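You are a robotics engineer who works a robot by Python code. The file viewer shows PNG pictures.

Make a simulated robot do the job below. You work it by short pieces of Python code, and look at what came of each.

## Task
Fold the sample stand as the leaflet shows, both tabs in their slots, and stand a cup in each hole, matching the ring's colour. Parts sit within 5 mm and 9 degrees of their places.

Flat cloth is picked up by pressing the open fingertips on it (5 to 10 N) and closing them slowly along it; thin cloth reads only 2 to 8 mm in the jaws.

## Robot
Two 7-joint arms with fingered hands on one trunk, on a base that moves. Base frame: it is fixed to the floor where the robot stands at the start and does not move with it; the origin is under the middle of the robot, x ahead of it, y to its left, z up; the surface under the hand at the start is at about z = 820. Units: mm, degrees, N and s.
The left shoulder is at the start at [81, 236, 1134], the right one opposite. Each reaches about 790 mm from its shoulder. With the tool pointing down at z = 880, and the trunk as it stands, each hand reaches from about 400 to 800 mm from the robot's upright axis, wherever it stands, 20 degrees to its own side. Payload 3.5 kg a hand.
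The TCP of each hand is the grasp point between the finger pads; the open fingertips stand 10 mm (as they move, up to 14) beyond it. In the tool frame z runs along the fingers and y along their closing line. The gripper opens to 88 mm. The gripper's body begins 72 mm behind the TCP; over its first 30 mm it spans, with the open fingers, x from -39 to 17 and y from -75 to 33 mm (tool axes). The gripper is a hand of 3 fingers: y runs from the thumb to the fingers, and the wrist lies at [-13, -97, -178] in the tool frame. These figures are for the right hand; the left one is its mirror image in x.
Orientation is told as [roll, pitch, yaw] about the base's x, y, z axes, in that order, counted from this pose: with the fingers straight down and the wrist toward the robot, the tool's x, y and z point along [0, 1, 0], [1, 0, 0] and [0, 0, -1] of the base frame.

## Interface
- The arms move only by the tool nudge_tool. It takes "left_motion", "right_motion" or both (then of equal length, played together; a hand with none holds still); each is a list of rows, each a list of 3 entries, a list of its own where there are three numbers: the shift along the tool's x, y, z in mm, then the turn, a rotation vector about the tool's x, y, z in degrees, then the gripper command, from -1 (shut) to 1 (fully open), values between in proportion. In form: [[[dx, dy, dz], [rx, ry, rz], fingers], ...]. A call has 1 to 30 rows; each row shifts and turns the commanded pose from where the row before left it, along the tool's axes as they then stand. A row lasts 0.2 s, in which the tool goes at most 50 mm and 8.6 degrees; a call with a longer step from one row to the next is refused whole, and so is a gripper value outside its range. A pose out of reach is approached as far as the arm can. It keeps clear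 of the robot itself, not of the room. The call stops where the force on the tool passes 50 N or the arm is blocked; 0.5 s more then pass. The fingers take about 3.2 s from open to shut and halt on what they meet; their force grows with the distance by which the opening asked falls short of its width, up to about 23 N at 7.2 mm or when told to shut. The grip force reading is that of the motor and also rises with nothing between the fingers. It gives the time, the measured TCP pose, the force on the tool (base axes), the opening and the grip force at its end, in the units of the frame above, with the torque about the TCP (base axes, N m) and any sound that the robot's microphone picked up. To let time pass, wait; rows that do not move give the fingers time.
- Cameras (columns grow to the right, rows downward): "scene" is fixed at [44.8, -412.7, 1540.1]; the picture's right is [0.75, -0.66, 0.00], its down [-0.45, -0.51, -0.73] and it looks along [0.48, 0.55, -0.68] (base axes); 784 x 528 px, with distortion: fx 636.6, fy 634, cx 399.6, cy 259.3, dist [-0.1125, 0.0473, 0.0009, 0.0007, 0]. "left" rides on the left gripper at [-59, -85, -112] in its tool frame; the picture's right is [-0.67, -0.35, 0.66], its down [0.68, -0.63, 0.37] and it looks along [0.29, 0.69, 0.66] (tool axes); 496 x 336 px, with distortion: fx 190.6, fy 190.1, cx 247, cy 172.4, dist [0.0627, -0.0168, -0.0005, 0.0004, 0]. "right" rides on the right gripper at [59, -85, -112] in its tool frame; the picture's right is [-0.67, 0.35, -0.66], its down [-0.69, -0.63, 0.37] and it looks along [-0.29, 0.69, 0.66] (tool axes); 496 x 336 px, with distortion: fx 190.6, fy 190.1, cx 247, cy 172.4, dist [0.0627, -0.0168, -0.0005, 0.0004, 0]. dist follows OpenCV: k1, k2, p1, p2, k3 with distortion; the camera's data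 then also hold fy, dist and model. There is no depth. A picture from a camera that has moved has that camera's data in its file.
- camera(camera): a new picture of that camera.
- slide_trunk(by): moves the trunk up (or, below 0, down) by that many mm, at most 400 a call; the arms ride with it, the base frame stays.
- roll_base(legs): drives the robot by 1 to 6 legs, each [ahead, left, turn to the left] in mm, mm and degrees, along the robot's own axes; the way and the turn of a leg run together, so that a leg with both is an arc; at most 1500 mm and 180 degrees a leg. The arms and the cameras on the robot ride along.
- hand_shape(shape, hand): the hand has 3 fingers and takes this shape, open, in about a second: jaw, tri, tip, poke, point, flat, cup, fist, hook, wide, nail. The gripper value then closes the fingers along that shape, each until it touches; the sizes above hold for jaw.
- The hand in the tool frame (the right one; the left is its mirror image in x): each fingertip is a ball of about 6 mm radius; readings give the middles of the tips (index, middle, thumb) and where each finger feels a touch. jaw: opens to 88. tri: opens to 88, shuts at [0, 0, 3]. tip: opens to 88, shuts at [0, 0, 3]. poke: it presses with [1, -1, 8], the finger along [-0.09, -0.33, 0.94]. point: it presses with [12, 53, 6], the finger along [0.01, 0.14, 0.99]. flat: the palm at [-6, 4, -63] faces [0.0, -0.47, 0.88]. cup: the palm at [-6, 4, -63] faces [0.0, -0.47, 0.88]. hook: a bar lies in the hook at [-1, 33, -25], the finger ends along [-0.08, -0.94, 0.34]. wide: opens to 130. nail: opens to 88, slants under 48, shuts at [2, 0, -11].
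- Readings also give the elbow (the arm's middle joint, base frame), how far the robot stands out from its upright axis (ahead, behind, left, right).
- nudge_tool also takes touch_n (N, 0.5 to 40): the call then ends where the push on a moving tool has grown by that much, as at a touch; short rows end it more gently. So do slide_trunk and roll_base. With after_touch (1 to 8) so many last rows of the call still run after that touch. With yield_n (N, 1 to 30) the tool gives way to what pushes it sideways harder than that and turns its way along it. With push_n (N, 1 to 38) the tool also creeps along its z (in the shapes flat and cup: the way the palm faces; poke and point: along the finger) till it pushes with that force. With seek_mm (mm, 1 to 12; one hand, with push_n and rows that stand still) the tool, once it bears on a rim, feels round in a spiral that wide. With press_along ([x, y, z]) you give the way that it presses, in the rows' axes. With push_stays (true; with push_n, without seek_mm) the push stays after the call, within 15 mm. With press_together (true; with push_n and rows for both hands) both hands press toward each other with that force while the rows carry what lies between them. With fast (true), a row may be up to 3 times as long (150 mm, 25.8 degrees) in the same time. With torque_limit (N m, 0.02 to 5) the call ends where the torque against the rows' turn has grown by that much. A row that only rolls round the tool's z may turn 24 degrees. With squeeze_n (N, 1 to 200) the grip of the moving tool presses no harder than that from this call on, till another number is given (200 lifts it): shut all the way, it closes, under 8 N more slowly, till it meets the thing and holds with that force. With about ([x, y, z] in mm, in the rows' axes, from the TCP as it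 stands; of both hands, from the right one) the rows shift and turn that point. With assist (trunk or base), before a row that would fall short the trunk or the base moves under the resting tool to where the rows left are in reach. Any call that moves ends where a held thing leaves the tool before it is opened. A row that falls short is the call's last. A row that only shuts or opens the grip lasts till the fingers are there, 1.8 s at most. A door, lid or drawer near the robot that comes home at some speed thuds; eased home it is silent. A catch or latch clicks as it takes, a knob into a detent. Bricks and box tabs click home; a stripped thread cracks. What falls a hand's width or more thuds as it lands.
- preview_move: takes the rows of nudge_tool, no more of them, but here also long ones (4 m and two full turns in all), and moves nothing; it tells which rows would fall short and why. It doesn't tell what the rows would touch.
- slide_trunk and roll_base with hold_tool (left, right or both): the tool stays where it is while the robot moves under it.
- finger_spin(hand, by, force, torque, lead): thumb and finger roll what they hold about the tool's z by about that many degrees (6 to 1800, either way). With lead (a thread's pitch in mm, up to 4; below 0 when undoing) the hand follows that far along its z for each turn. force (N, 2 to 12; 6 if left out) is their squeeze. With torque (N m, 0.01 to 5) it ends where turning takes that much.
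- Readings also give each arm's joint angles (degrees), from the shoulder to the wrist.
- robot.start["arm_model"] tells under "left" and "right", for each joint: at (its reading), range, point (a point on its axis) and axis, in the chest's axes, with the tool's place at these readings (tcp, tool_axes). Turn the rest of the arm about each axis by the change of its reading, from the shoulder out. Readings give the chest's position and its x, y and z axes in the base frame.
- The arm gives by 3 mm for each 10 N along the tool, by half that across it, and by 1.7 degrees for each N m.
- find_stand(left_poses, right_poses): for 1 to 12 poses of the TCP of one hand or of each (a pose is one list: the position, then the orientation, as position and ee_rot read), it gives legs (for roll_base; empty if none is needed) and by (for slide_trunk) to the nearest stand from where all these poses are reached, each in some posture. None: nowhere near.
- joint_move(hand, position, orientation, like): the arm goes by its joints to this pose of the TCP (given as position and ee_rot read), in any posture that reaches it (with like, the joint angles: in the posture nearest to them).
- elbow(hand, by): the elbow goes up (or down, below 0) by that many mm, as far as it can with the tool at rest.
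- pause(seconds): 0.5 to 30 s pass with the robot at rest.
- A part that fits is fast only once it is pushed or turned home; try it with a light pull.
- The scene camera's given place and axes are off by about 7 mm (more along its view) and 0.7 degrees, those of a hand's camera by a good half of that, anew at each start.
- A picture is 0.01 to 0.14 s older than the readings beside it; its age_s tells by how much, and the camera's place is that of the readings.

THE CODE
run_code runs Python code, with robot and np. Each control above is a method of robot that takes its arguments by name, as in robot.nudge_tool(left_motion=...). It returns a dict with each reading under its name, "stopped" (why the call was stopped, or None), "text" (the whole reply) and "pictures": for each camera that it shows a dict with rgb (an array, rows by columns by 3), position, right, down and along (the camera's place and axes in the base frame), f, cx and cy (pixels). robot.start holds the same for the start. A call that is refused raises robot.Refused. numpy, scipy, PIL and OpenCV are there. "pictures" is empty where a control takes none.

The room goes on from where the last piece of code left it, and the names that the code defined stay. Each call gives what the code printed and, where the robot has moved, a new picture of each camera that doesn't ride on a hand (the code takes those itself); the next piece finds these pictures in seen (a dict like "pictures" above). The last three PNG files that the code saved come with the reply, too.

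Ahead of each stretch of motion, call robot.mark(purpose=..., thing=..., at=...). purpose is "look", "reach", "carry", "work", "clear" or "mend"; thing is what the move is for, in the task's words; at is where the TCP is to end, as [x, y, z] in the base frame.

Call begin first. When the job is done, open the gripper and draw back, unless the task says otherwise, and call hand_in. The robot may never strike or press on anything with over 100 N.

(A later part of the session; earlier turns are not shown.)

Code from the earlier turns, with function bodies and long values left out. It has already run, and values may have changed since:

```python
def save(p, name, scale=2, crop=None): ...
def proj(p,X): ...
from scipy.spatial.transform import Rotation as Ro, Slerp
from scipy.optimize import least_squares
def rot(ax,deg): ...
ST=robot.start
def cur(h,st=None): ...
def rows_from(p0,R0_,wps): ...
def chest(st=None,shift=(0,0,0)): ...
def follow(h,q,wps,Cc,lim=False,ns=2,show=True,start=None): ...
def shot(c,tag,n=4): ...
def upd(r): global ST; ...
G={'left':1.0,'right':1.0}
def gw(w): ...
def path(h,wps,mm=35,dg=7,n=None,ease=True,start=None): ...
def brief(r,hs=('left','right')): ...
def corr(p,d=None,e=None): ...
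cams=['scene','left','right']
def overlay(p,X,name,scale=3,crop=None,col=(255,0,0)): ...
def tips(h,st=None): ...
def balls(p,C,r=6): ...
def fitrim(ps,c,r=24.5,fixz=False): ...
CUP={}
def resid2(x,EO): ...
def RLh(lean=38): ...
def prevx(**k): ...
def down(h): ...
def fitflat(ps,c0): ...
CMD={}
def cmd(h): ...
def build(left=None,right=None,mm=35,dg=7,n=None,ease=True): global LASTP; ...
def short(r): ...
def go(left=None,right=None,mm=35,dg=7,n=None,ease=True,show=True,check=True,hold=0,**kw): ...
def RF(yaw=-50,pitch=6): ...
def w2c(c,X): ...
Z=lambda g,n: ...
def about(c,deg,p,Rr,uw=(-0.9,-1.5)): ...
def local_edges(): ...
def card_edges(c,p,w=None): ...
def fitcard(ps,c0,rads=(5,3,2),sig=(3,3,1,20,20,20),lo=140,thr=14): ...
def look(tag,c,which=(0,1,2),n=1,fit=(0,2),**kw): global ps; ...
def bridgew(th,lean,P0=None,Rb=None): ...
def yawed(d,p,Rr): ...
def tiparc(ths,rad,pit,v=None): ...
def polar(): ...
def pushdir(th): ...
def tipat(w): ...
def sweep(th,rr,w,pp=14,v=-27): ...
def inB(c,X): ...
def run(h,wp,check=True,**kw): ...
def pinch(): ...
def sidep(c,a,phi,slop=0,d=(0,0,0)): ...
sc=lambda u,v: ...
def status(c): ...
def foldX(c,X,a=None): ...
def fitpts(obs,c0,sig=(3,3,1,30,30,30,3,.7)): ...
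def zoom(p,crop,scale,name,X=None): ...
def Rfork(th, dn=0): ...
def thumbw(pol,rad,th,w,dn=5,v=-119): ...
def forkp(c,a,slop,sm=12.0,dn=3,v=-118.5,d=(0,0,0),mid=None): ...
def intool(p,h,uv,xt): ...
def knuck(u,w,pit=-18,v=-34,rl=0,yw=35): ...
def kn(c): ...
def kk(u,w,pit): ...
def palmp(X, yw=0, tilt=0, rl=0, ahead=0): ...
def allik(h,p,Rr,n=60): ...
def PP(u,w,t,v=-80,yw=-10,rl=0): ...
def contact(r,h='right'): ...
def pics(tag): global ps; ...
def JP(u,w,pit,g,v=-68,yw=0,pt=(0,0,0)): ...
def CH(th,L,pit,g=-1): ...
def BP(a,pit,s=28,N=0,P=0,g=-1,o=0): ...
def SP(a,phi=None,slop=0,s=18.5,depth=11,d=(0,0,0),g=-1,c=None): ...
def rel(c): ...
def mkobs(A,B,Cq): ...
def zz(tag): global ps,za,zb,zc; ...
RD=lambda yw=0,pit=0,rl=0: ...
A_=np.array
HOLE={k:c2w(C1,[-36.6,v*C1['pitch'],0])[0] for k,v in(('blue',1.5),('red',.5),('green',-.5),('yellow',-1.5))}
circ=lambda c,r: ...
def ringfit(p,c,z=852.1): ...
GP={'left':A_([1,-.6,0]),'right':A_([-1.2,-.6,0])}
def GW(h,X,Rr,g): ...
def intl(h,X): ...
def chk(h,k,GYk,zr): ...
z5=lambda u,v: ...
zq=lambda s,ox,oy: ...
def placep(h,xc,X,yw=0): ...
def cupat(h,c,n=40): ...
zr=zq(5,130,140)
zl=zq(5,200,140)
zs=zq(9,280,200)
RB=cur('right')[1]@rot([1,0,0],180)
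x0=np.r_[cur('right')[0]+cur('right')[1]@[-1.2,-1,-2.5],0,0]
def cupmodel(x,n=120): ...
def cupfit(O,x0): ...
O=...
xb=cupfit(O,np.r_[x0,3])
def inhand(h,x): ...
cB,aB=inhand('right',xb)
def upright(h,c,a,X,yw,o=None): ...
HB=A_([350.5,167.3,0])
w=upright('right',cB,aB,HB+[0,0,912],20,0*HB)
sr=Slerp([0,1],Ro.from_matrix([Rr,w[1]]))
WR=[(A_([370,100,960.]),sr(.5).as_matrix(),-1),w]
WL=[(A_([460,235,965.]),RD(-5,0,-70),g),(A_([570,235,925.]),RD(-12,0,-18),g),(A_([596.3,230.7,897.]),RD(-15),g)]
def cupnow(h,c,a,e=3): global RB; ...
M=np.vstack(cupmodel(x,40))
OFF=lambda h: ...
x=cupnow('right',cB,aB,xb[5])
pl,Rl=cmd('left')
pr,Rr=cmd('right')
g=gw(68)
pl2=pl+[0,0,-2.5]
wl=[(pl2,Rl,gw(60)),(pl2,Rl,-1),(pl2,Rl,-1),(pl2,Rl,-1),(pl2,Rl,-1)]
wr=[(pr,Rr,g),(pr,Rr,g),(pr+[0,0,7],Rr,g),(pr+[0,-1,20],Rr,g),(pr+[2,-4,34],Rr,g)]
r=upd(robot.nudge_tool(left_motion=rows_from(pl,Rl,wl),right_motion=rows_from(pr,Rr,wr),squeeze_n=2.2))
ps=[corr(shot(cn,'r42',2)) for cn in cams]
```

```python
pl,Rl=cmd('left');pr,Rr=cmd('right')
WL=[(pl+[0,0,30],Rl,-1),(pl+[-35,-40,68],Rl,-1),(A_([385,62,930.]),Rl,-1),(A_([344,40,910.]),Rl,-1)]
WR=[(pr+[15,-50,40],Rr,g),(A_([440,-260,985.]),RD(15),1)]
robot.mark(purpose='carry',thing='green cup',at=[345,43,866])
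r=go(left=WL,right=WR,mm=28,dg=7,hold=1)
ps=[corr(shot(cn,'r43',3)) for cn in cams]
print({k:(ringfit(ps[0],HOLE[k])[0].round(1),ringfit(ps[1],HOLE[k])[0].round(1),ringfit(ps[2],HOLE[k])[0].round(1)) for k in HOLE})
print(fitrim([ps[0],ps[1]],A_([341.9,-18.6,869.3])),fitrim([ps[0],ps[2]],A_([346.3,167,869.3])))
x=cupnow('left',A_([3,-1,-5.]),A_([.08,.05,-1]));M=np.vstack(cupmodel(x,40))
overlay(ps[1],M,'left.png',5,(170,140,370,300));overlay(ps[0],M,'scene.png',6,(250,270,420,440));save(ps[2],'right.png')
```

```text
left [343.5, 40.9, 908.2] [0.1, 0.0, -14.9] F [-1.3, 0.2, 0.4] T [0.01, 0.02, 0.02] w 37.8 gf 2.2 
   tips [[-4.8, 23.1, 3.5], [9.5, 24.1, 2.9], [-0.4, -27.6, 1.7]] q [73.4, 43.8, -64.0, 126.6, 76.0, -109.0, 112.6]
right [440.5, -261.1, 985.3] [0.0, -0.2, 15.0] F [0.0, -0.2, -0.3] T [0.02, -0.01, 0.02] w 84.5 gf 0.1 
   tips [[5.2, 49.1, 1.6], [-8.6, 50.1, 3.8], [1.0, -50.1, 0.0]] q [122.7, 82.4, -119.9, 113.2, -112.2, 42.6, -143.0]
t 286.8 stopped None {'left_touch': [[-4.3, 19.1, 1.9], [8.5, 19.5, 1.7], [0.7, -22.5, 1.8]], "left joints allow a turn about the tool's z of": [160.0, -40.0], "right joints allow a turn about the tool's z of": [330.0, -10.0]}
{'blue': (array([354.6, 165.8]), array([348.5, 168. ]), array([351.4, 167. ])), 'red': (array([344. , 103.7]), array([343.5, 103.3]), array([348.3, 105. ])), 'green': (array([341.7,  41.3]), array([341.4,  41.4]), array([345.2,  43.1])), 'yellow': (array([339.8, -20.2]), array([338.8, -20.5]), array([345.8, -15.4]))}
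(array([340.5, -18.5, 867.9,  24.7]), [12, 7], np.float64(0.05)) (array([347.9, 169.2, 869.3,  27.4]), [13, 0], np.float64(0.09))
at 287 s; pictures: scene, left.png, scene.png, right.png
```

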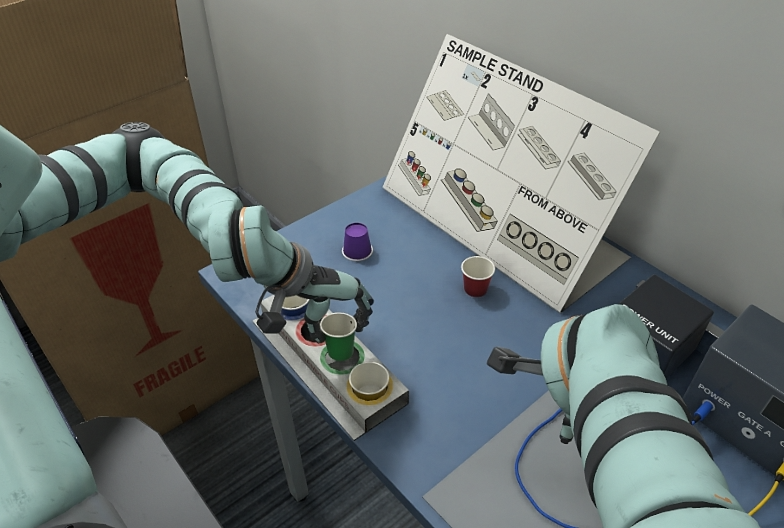

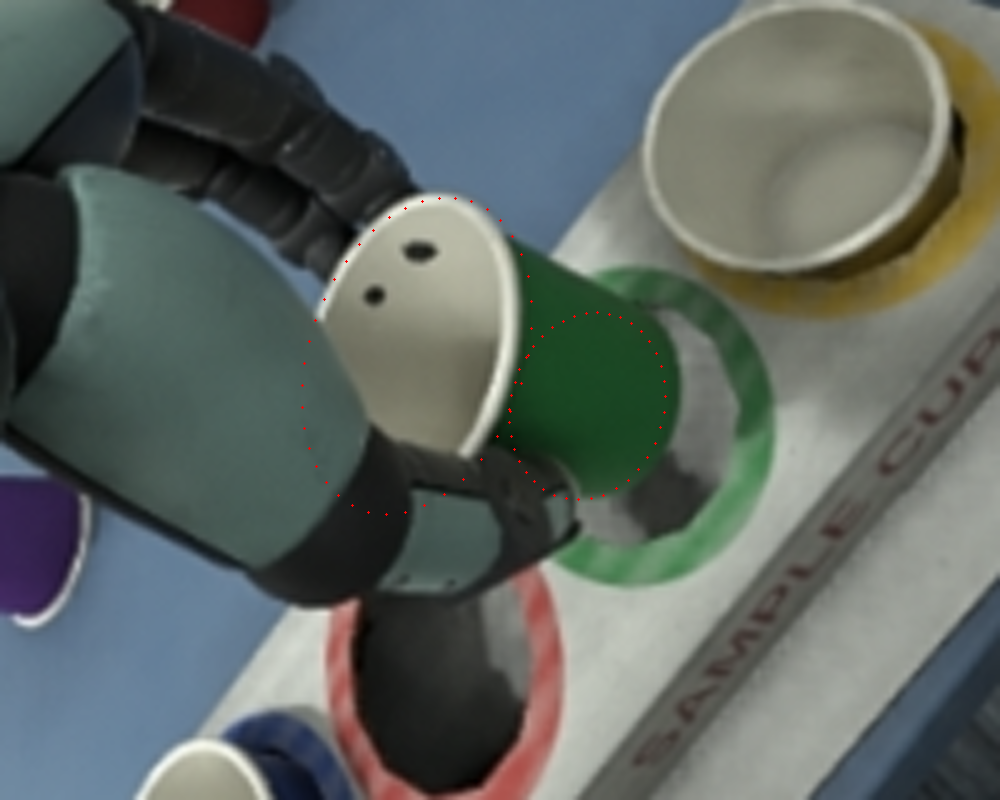

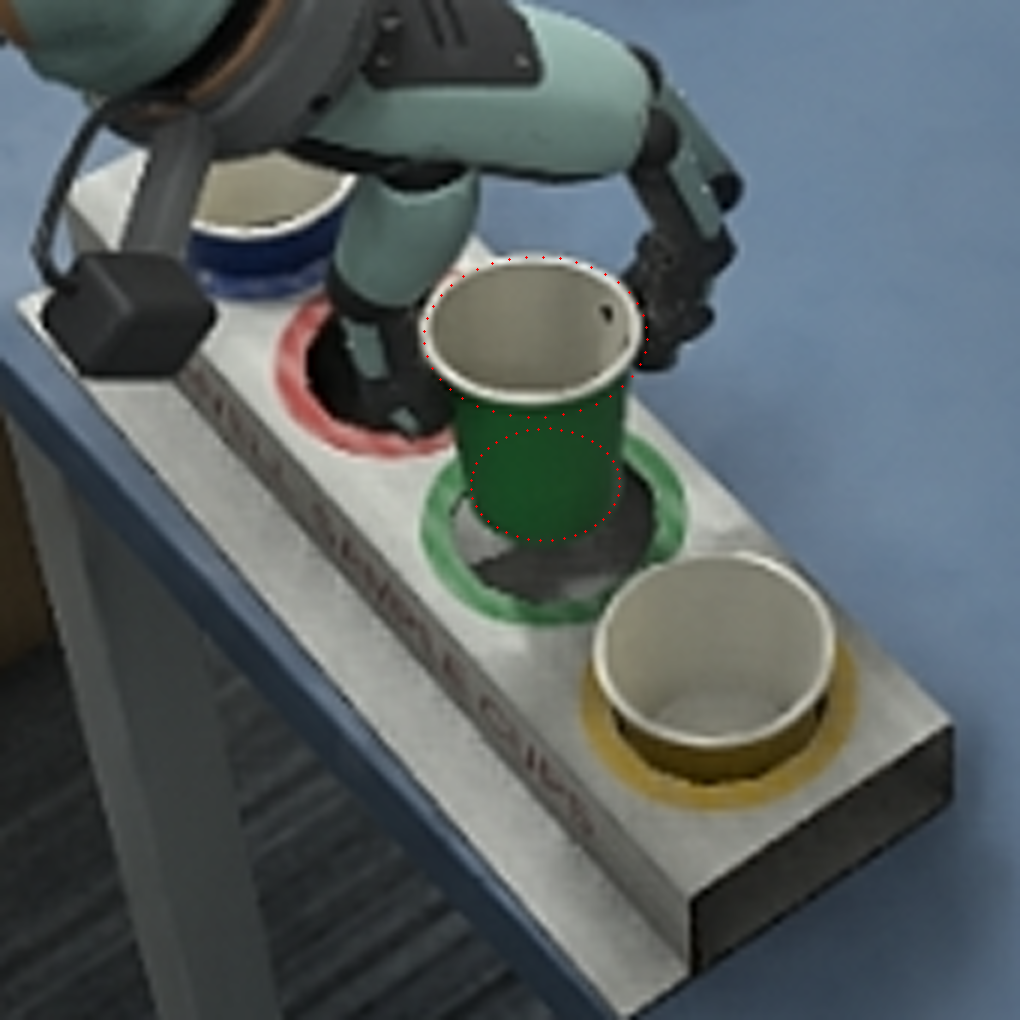

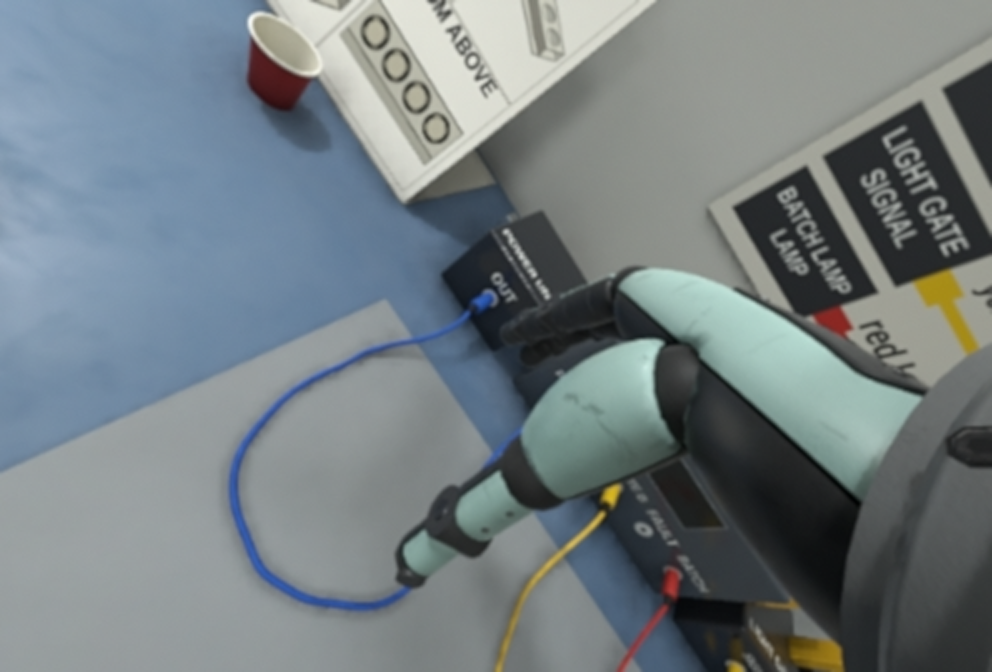

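```python
HOLE['green'][:2]=341.6,41.4;HOLE['red'][:2]=343.8,103.5;HOLE['yellow'][:2]=339.4,-20.4;HOLE['blue'][:2]=346.0,165.3
zl=zq(5,170,140);zs=zq(6,250,270)
O=[(ps[1],zl([(440,200),(395,215),(355,255),(328,305),(480,213),(505,255),(512,320),(503,380),(480,435)]),zl([(680,380),(668,330),(672,435),(645,478),(610,497)])),
   (ps[0],zs([(535,260),(465,277),(428,325),(445,375),(490,396),(545,401),(600,387),(637,340),(628,295),(590,269)]),zs([(470,500),(495,532),(545,548),(595,535),(620,500)]))]
xg=cupfit(O,x);cG,aG=inhand('left',xg);print(cG,aG)
W=[upright('left',cG,aG,[341.6,41.4,903],-12),upright('left',cG,aG,[341.6,41.4,873],-12)]
print((A_(ST['left_fingertips'])@W[1][1].T+W[1][0]).round(1))
r=go(left=W,mm=7,dg=4,hold=1)
x=cupnow('left',cG,aG,xg[5]);print(x,tips('left').round(1))
ps=[corr(shot(cn,'r44',2)) for cn in cams]
overlay(ps[1],circ(HOLE['green']+[0,0,28.9],30),'left.png',5,(170,140,370,300));overlay(ps[0],circ(HOLE['green']+[0,0,49],24.6),'scene.png',6,(250,270,420,440))
```

```text
cup [343.3  45.  913.7   5.3  11.1   4.7] 0.81
[ 3.93382287 -1.26612155 -5.53492966] [ 0.19196577  0.09231795 -0.97704992]
[[365.   28.8 865.6]
 [368.7  42.3 869.1]
 [316.3  43.7 863.6]]
left [343.4, 37.7, 865.7] [11.6, -5.3, -12.4] F [-0.2, 0.2, -0.5] T [-0.03, 0.04, -0.01] w 37.8 gf 2.7 
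   tips [[-4.8, 23.1, 3.5], [9.5, 24.1, 2.9], [0.6, -27.2, 2.2]] q [74.4, 36.2, -75.7, 123.8, 69.3, -122.9, 124.6]
t 289.0 stopped None {'left_touch': [[-3.3, 18.1, 2.3], [8.4, 19.8, 2.2], [0.0, -21.9, 0.9]], "left joints allow a turn about the tool's z of": [320.0, -20.0]}
[342.1966878   40.77054585 871.76937068   5.28942871  10.99882855   4.72574112] [[365.4  28.8 863.5]
 [369.   42.2 867. ]
 [317.4  44.5 861.2]]
at 289 s; pictures: scene, left.png, scene.png
```

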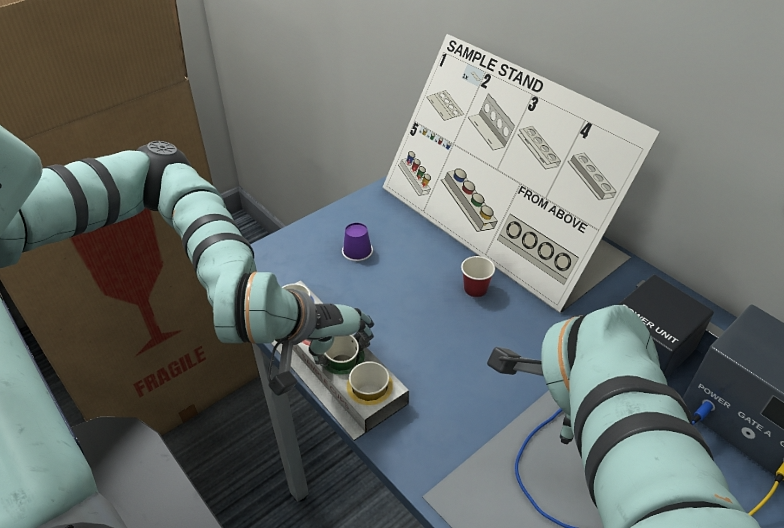

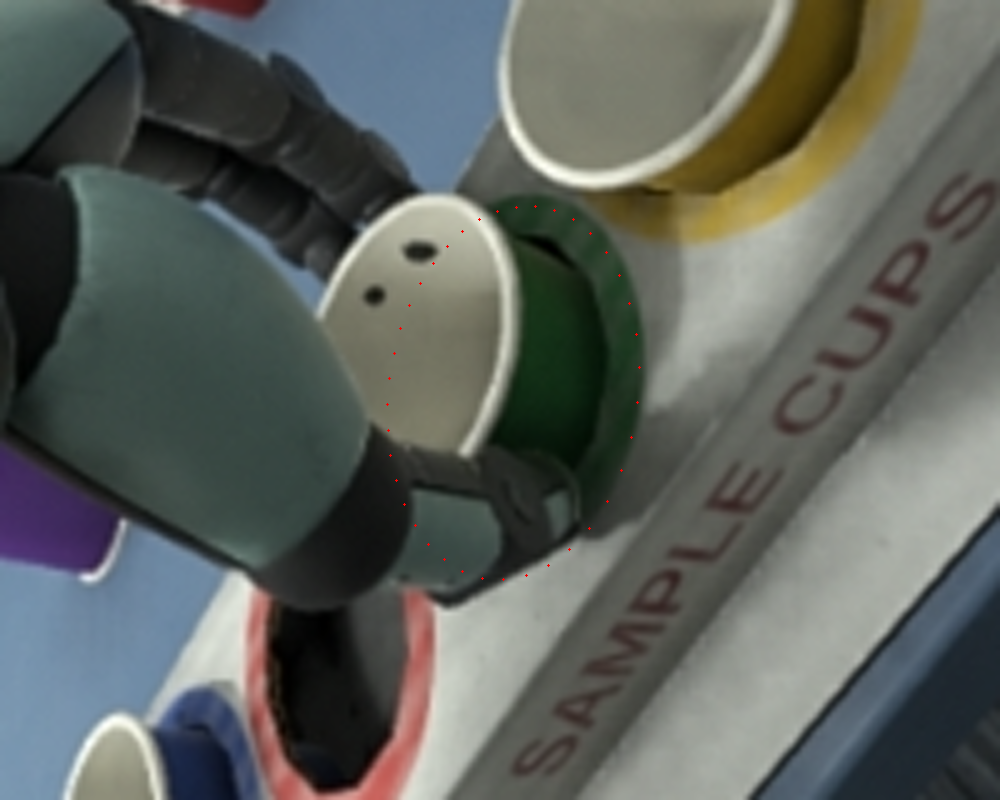

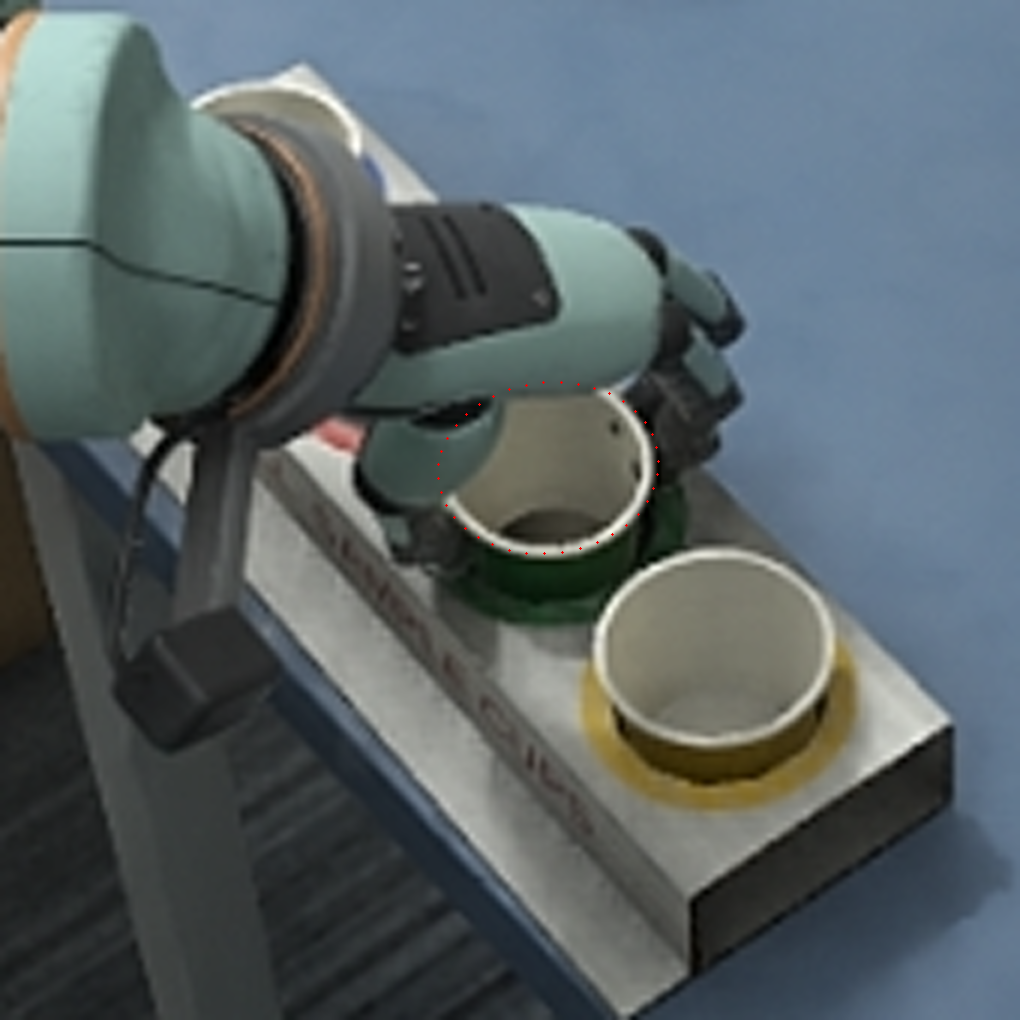

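```python
pl,Rl=cmd('left');g=gw(66)
wp=[(pl+[0,0,d],Rl,g) for d in(1,2,2.6,3.2,4.5,12,26)]
wp+=path('left',[(pl+[40,0,50],Slerp([0,1],Ro.from_matrix([Rl,RD(-15)]))(.25).as_matrix(),g),(A_([570,34,910.]),RD(-15),g),(A_([597.1,33.5,895.]),RD(-15),g)],28,7,start=(wp[-1][0],Rl))
wp=[(p,R_,g) for p,R_,_ in wp]
robot.mark(purpose='reach',thing='red cup',at=[597,34,864])
r=run('left',wp)
ps=[corr(shot(cn,'r45',3)) for cn in cams]
fr=fitrim([ps[1]],CUP['red'][:3],fixz=True);print(fr,fitrim([ps[0],ps[1],ps[2]],CUP['red'][:3]))
print(ringfit(ps[0],HOLE['red']),[(k,fitrim([ps[0]],HOLE[k]+[0,0,46.1],fixz=True)) for k in('blue','green','yellow')])
save(ps[1],'left.png');save(ps[0],'scene.png',6,(250,270,420,440))
```

```text
left [595.8, 31.2, 895.1] [0.4, 0.2, -15.0] F [0.4, 0.2, -0.4] T [0.02, 0.0, 0.03] w 65.9 gf 0.1 
   tips [[-5.3, 38.8, 3.3], [9.0, 38.9, 3.7], [-1.2, -40.2, 3.1]] q [83.2, 23.1, -57.0, 54.0, 70.7, -71.8, 53.6]
t 293.1 stopped None {"left joints allow a turn about the tool's z of": [40.0, -50.0]}
(array([597.1,  32. , 866.3,  24.8]), [40], np.float64(0.06)) (array([594.7,  31.3, 869.7,  24.2]), [40, 40, 24], np.float64(0.25))
(array([344.26475423, 103.88668186]), np.float64(0.2187900010461361)) [('blue', (array([347.1, 166.5, 869.3,  24.8]), [47], np.float64(0.12))), ('green', (array([343. ,  41.2, 869.3,  24.5]), [29], np.float64(0.06))), ('yellow', (array([340. , -19.1, 869.3,  24.6]), [48], np.float64(0.07)))]
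at 293 s; pictures: scene, left.png, scene.png
```

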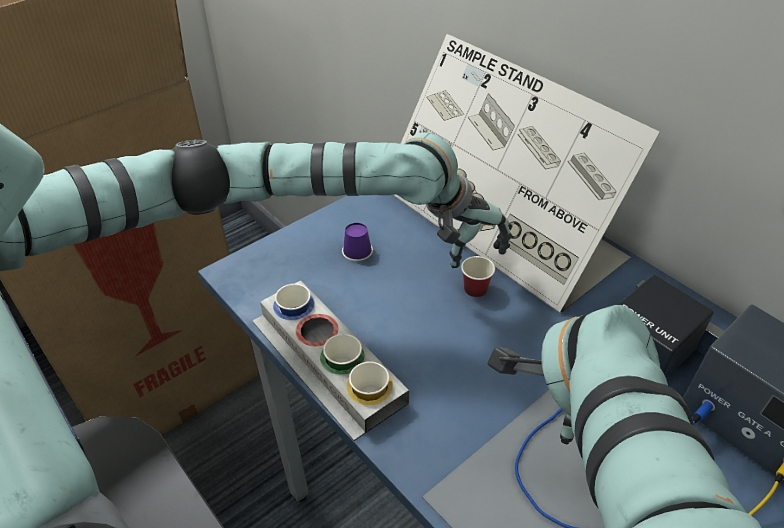

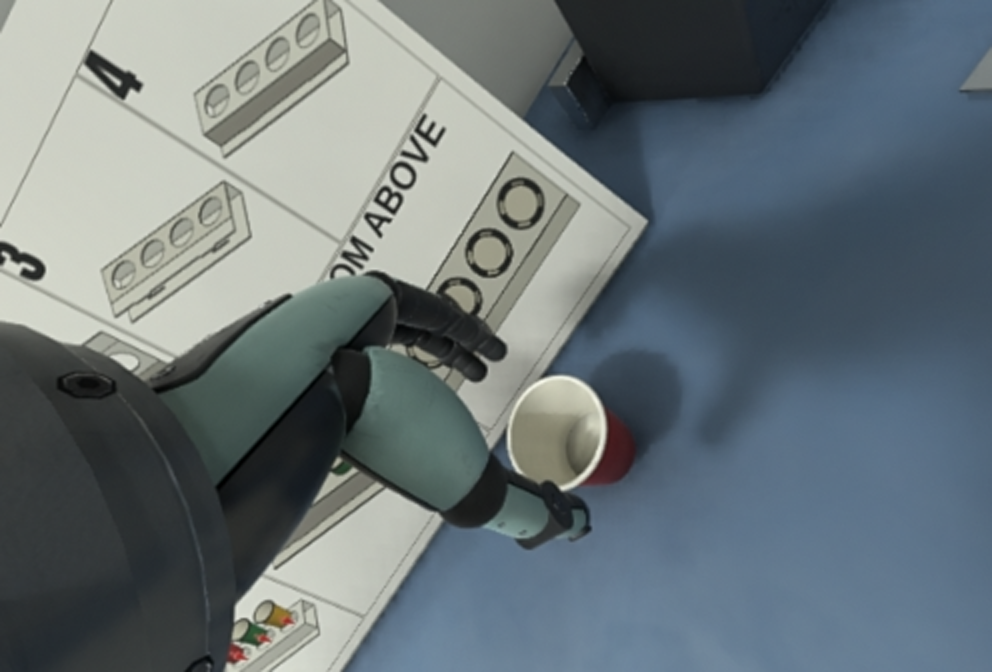

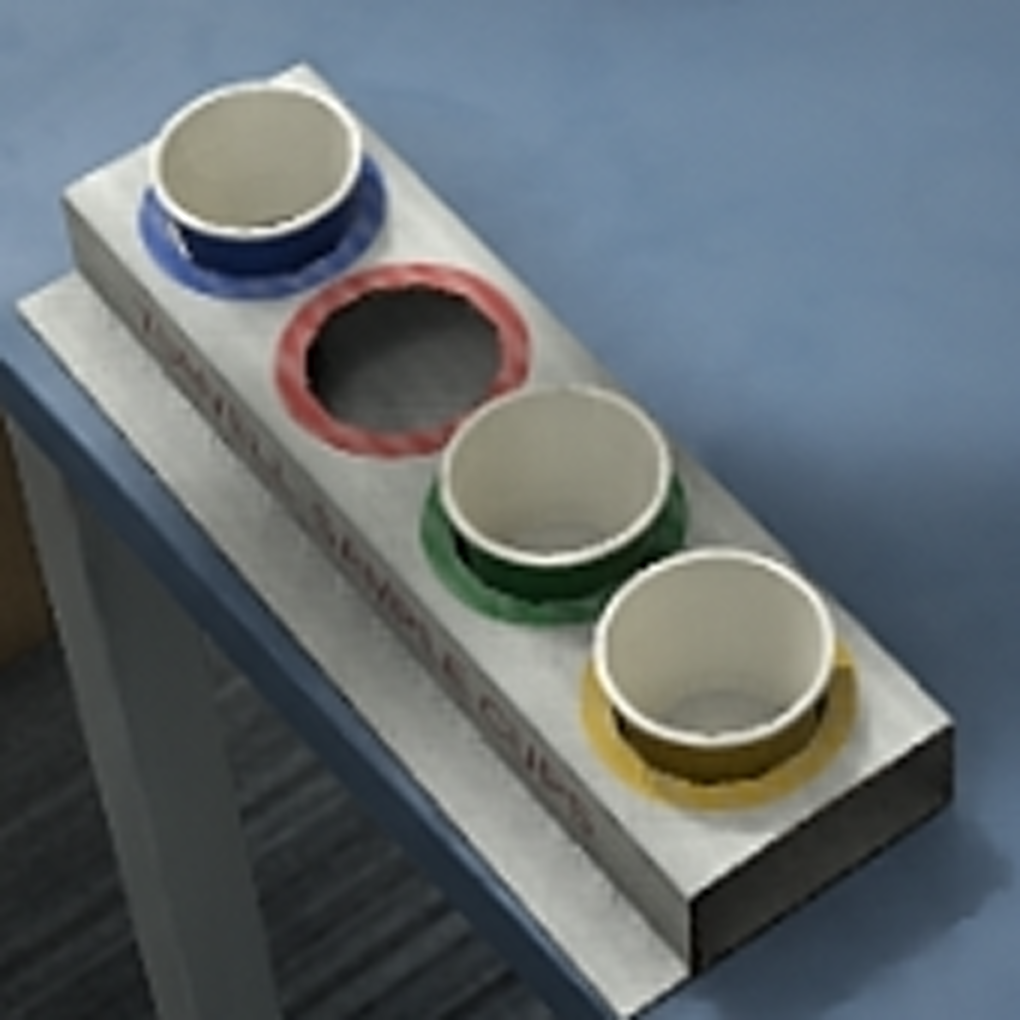

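```python
GP['left']=A_([0.3,-.8,0])
wl=GW('left',[597.1,32.2,862.8],RD(-15),gw(60))
r=go(left=[wl],mm=10,show=False);print(intl('left',[597.1,32.2,866.3]))
r=upd(robot.nudge_tool(left_motion=Z(-1,3),squeeze_n=2.2));G['left']=-1;brief(r,['left'])
if r['left_gripper_force']>1.3 and r['left_width']>30:
    pl,Rl=cmd('left')
    w=upright('left',cG,aG,[343.9,103.6,925],-8,np.zeros(3))
    robot.mark(purpose='carry',thing='red cup',at=[344,103,866])
    r=go(left=[(pl+[0,0,25],Rl,-1),(pl+[-35,10,60],Rl,-1),(w[0]+[40,-6,12],w[1],-1),w],mm=26,dg=7,hold=1)
ps=[corr(shot(cn,'r46',3)) for cn in cams]
x=cupnow('left',cG,aG,4.7);M=np.vstack(cupmodel(x,40));print(ringfit(ps[1],HOLE['red']))
overlay(ps[1],M,'left.png',5,(170,140,370,300));overlay(ps[0],M,'scene.png',6,(250,250,420,420))
```

```text
[-0.27436163  0.7935056  -3.30531006]
left [596.6, 32.9, 863.2] [0.4, 0.2, -14.9] F [-0.1, 0.4, -0.6] T [-0.02, 0.04, 0.01] w 40.3 gf 1.8 
   tips [[-4.7, 25.2, 3.3], [8.6, 26.3, 3.2], [-0.1, -27.9, 2.9]] q [81.1, 21.1, -57.8, 50.5, 67.8, -67.1, 51.4]
t 296.7 stopped None {'left_mean force': [0.03, -0.05, 0.16], 'left_touch': [[-4.1, 20.4, 2.6], [8.4, 20.9, 2.3], [-0.4, -23.9, -1.2]], 'right_mean force': [-0.03, -0.17, -0.18], "left joints allow a turn about the tool's z of": [40.0, -50.0]}
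left [344.5, 99.8, 919.2] [11.3, -5.5, -8.4] F [0.7, 0.8, -0.1] T [0.01, 0.0, -0.01] w 39.3 gf 2.1 
   tips [[-5.4, 24.5, 2.8], [9.2, 25.0, 3.8], [-0.5, -27.3, 2.5]] q [76.4, 49.2, -69.1, 133.2, 79.6, -125.4, 125.8]
t 300.3 stopped None {'left_touch': [[-4.3, 20.2, 2.6], [8.1, 19.5, 1.8], [0.3, -22.8, -0.6]], "left joints allow a turn about the tool's z of": [180.0, -20.0]}
(array([343.60951595, 102.36737967]), np.float64(0.18033006210790675))
at 300 s; pictures: scene, left.png, scene.png
```

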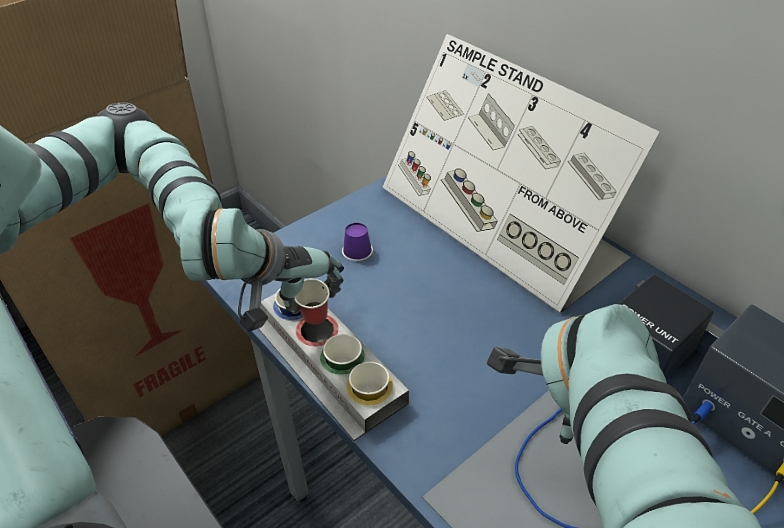

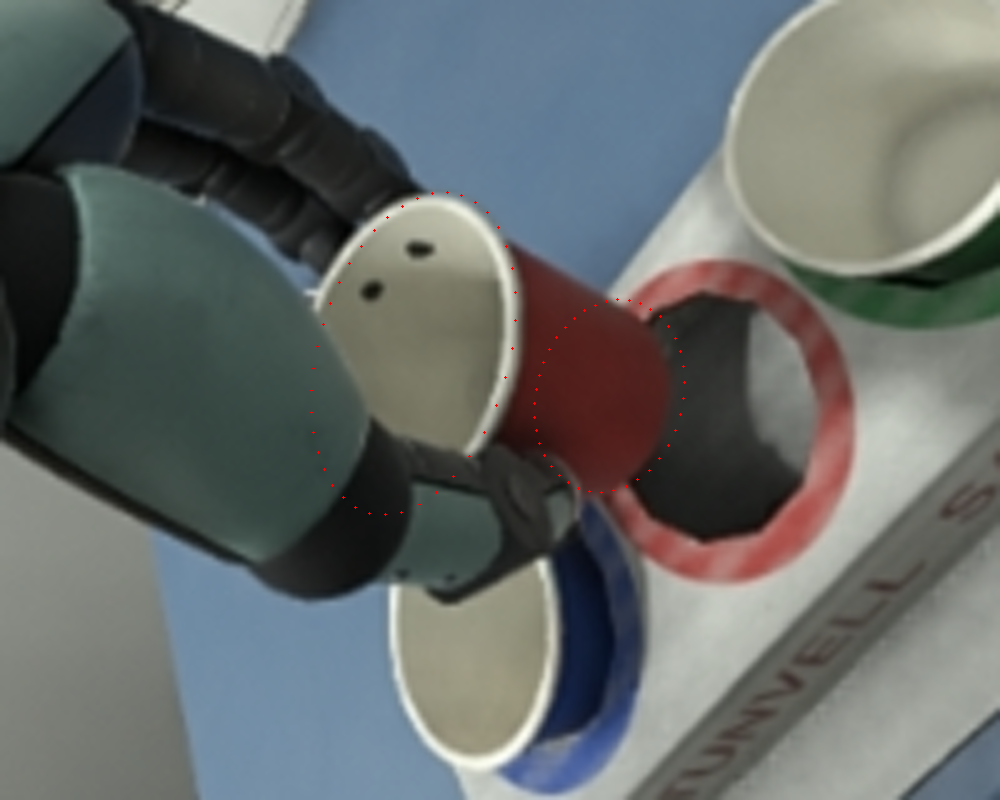

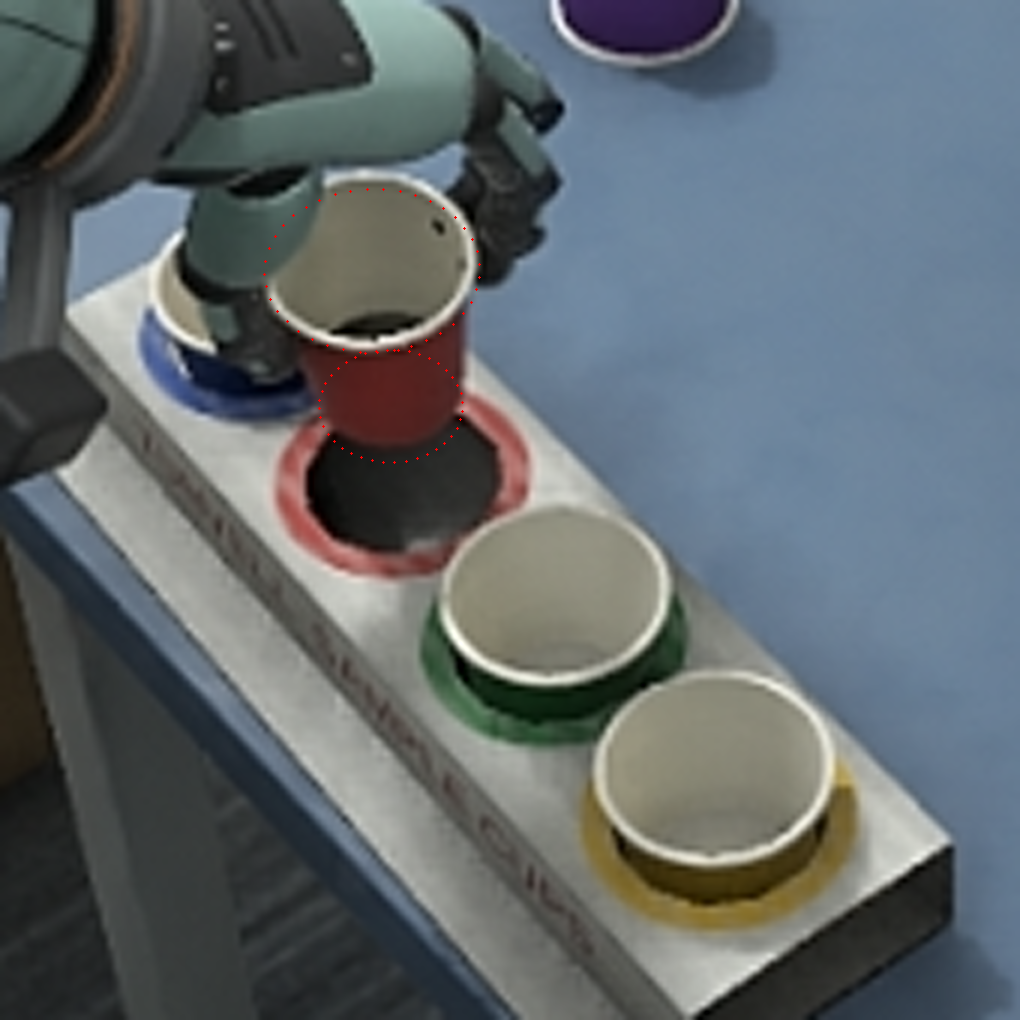

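```python
zl=zq(5,170,140);zs=zq(6,250,250)
O=[(ps[1],zl([(438,200),(395,213),(355,250),(325,300),(480,213),(505,255),(513,320),(505,380),(482,435)]),zl([(668,385),(657,338),(660,435),(635,475),(605,491)])),
   (ps[0],zs([(370,172),(330,179),(280,308),(325,339),(380,345),(435,325),(472,262),(460,215),(420,182)]),zs([(322,400),(345,436),(390,447),(435,432),(461,395)]))]
xr=cupfit(O,x);cR,aR=inhand('left',xr);print(cR,aR)
W=[upright('left',cR,aR,[343.6,103.3,903],-8),upright('left',cR,aR,[343.4,103.5,873.5],-8)]
print((A_(ST['left_fingertips'])@W[1][1].T+W[1][0]).round(1))
r=go(left=W,mm=8,dg=4,hold=1)
x=cupnow('left',cR,aR,xr[5]);print(x,tips('left').round(1))
ps=[corr(shot(cn,'r47',2)) for cn in cams]
overlay(ps[1],circ(HOLE['red']+[0,0,28.9],30),'left.png',5,(170,140,370,300));overlay(ps[0],circ(HOLE['red']+[0,0,49],24.6),'scene.png',6,(250,270,420,440))
```

```text
cup [343.5 104.8 925.5   3.6   8.7   6. ] 1.12
[ 5.93356804 -1.07338955 -5.35698705] [ 0.15060476  0.06299934 -0.98658466]
[[368.2  90.3 865.2]
 [370.7 104.6 866.5]
 [317.7 102.5 863. ]]
left [344.7, 99.3, 868.2] [9.3, -3.6, -8.3] F [-0.1, 0.1, 0.3] T [0.0, -0.02, 0.03] w 39.3 gf 2.5 
   tips [[-5.4, 24.5, 2.8], [9.2, 25.0, 3.8], [-0.5, -27.3, 2.5]] q [69.0, 47.6, -71.2, 129.9, 68.1, -117.8, 120.9]
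t 302.1 stopped None {'left_touch': [[-3.8, 19.9, 2.7], [7.7, 20.2, 2.5], [-0.1, -22.4, 0.1]], "left joints allow a turn about the tool's z of": [320.0, -20.0]}
[343.97221917 104.44885584 874.36573789   3.60959611   8.62901723   5.97595572] [[368.4  90.9 866.1]
 [370.9 105.3 867.5]
 [317.9 103.1 863.9]]
at 302 s; pictures: scene, left.png, scene.png
```

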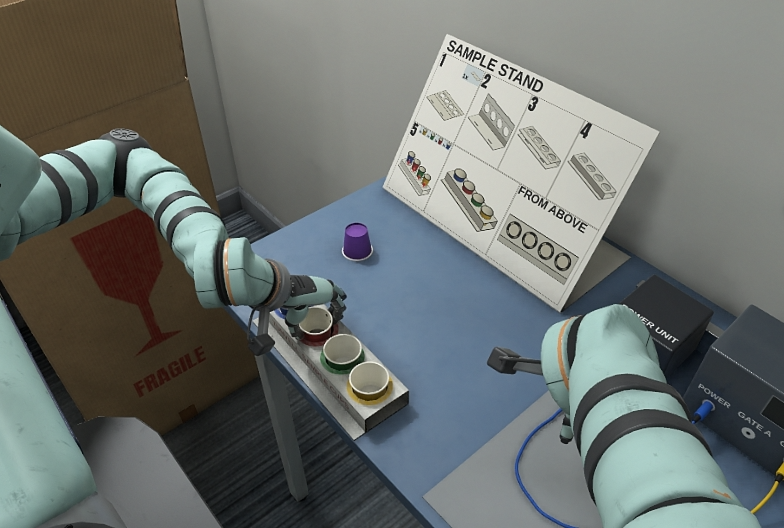

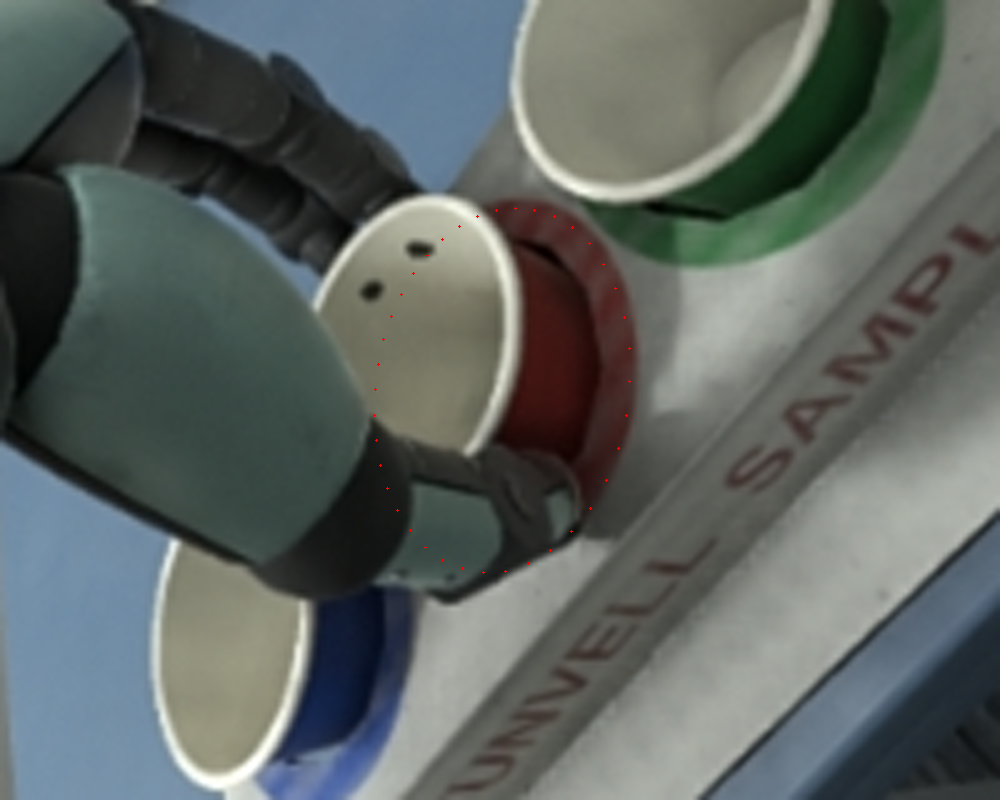

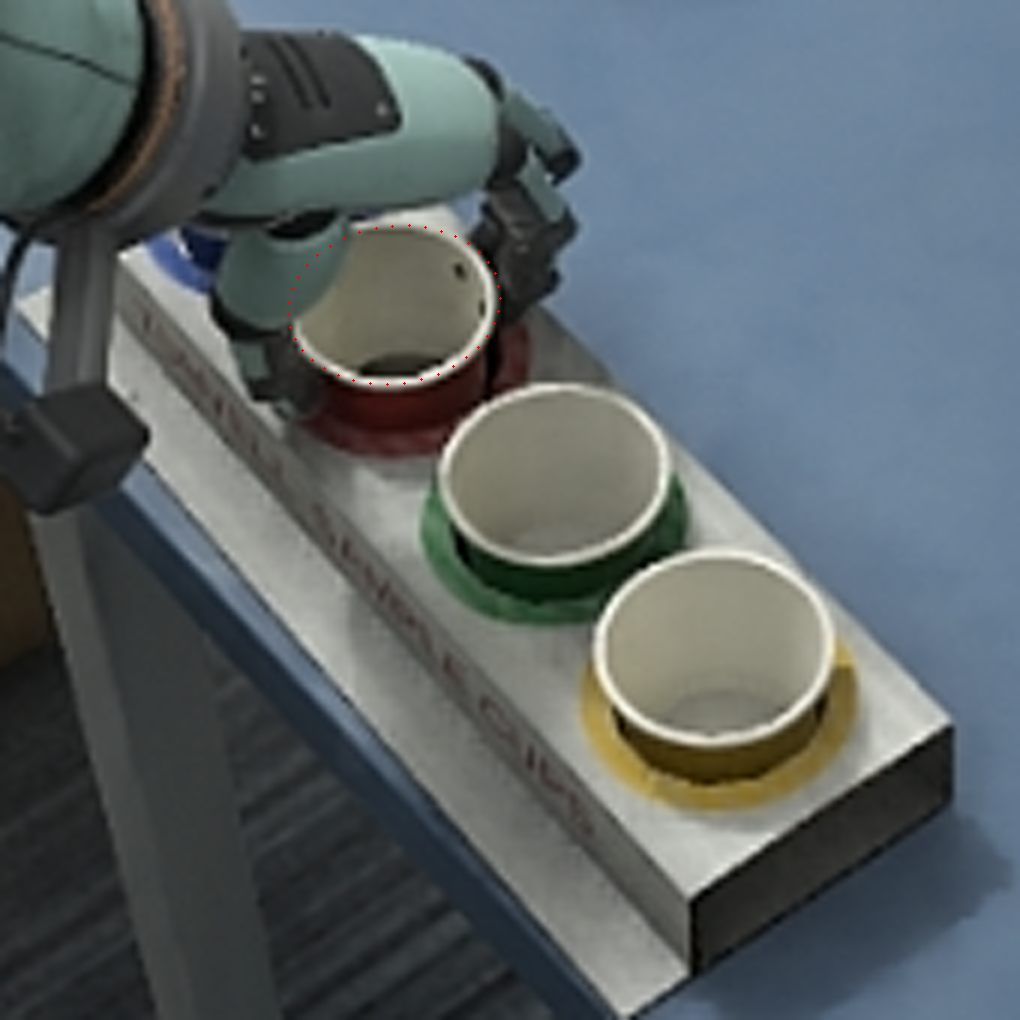

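```python
pl,Rl=cmd('left');g=gw(66)
wp=[(pl+[0,0,-2],Rl,-1)]+[(pl+[0,0,d],Rl,g) for d in(-1.5,-.8,0,1,2.5,10,24)]
wp+=path('left',[(pl+[3,20,60],Slerp([0,1],Ro.from_matrix([Rl,RD(-15)]))(.3).as_matrix(),g),(A_([390,270,985.]),RD(-15),1)],28,7,start=(wp[-1][0],Rl))
wp=wp[:8]+[(p,R_,max(g,gg)) for p,R_,gg in wp[8:]]
robot.mark(purpose='clear',thing='red cup',at=[390,270,985])
r=run('left',wp);print(r.get('heard'))
ps=[corr(shot(cn,'r48',4)) for cn in cams]
for k in HOLE: print(k,HOLE[k][:2],fitrim([ps[0]],HOLE[k]+[0,0,46.1],fixz=True),fitrim([ps[0],ps[1]],HOLE[k]+[0,0,46.1]))
print('purple',fitrim([ps[0]],CUP['purple'][:3],fixz=True))
za=zoom(ps[0],(245,270,420,445),6,'scene.png');save(ps[1],'left.png')
```

```text
left [387.5, 269.2, 986.4] [0.3, 0.2, -14.8] F [1.0, 0.3, 0.2] T [0.0, 0.0, 0.02] w 85.6 gf 0.1 
   tips [[-5.6, 48.6, 3.2], [9.0, 50.0, 3.7], [-0.1, -51.0, 1.2]] q [59.8, 87.7, -42.6, 124.5, 92.3, -74.6, 64.1]
t 306.9 stopped None {"left joints allow a turn about the tool's z of": [100.0, -70.0]}
None
blue [346.  165.3] (array([347.1, 166.7, 869.3,  24.8]), [35], np.float64(0.13)) (array([346.5, 165.3, 870.8,  24.7]), [36, 33], np.float64(0.08))
red [343.8 103.5] (array([345.4, 103.2, 869.3,  24.6]), [46], np.float64(0.09)) (array([345.1, 102.5, 870.1,  24.5]), [46, 32], np.float64(0.08))
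green [341.6  41.4] (array([343.1,  41.4, 869.3,  24.7]), [48], np.float64(0.09)) (array([342.7,  40.8, 870.1,  24.6]), [48, 14], np.float64(0.07))
yellow [339.4 -20.4] (array([340.1, -19.1, 869.3,  24.7]), [48], np.float64(0.11)) (array([340.1, -19.1, 869.3,  24.7]), [48, 0], np.float64(0.11))
purple (array([511.7, 226.2, 821.5,  25.1]), [14], np.float64(0.05))
at 307 s; pictures: scene, scene.png, left.png
```

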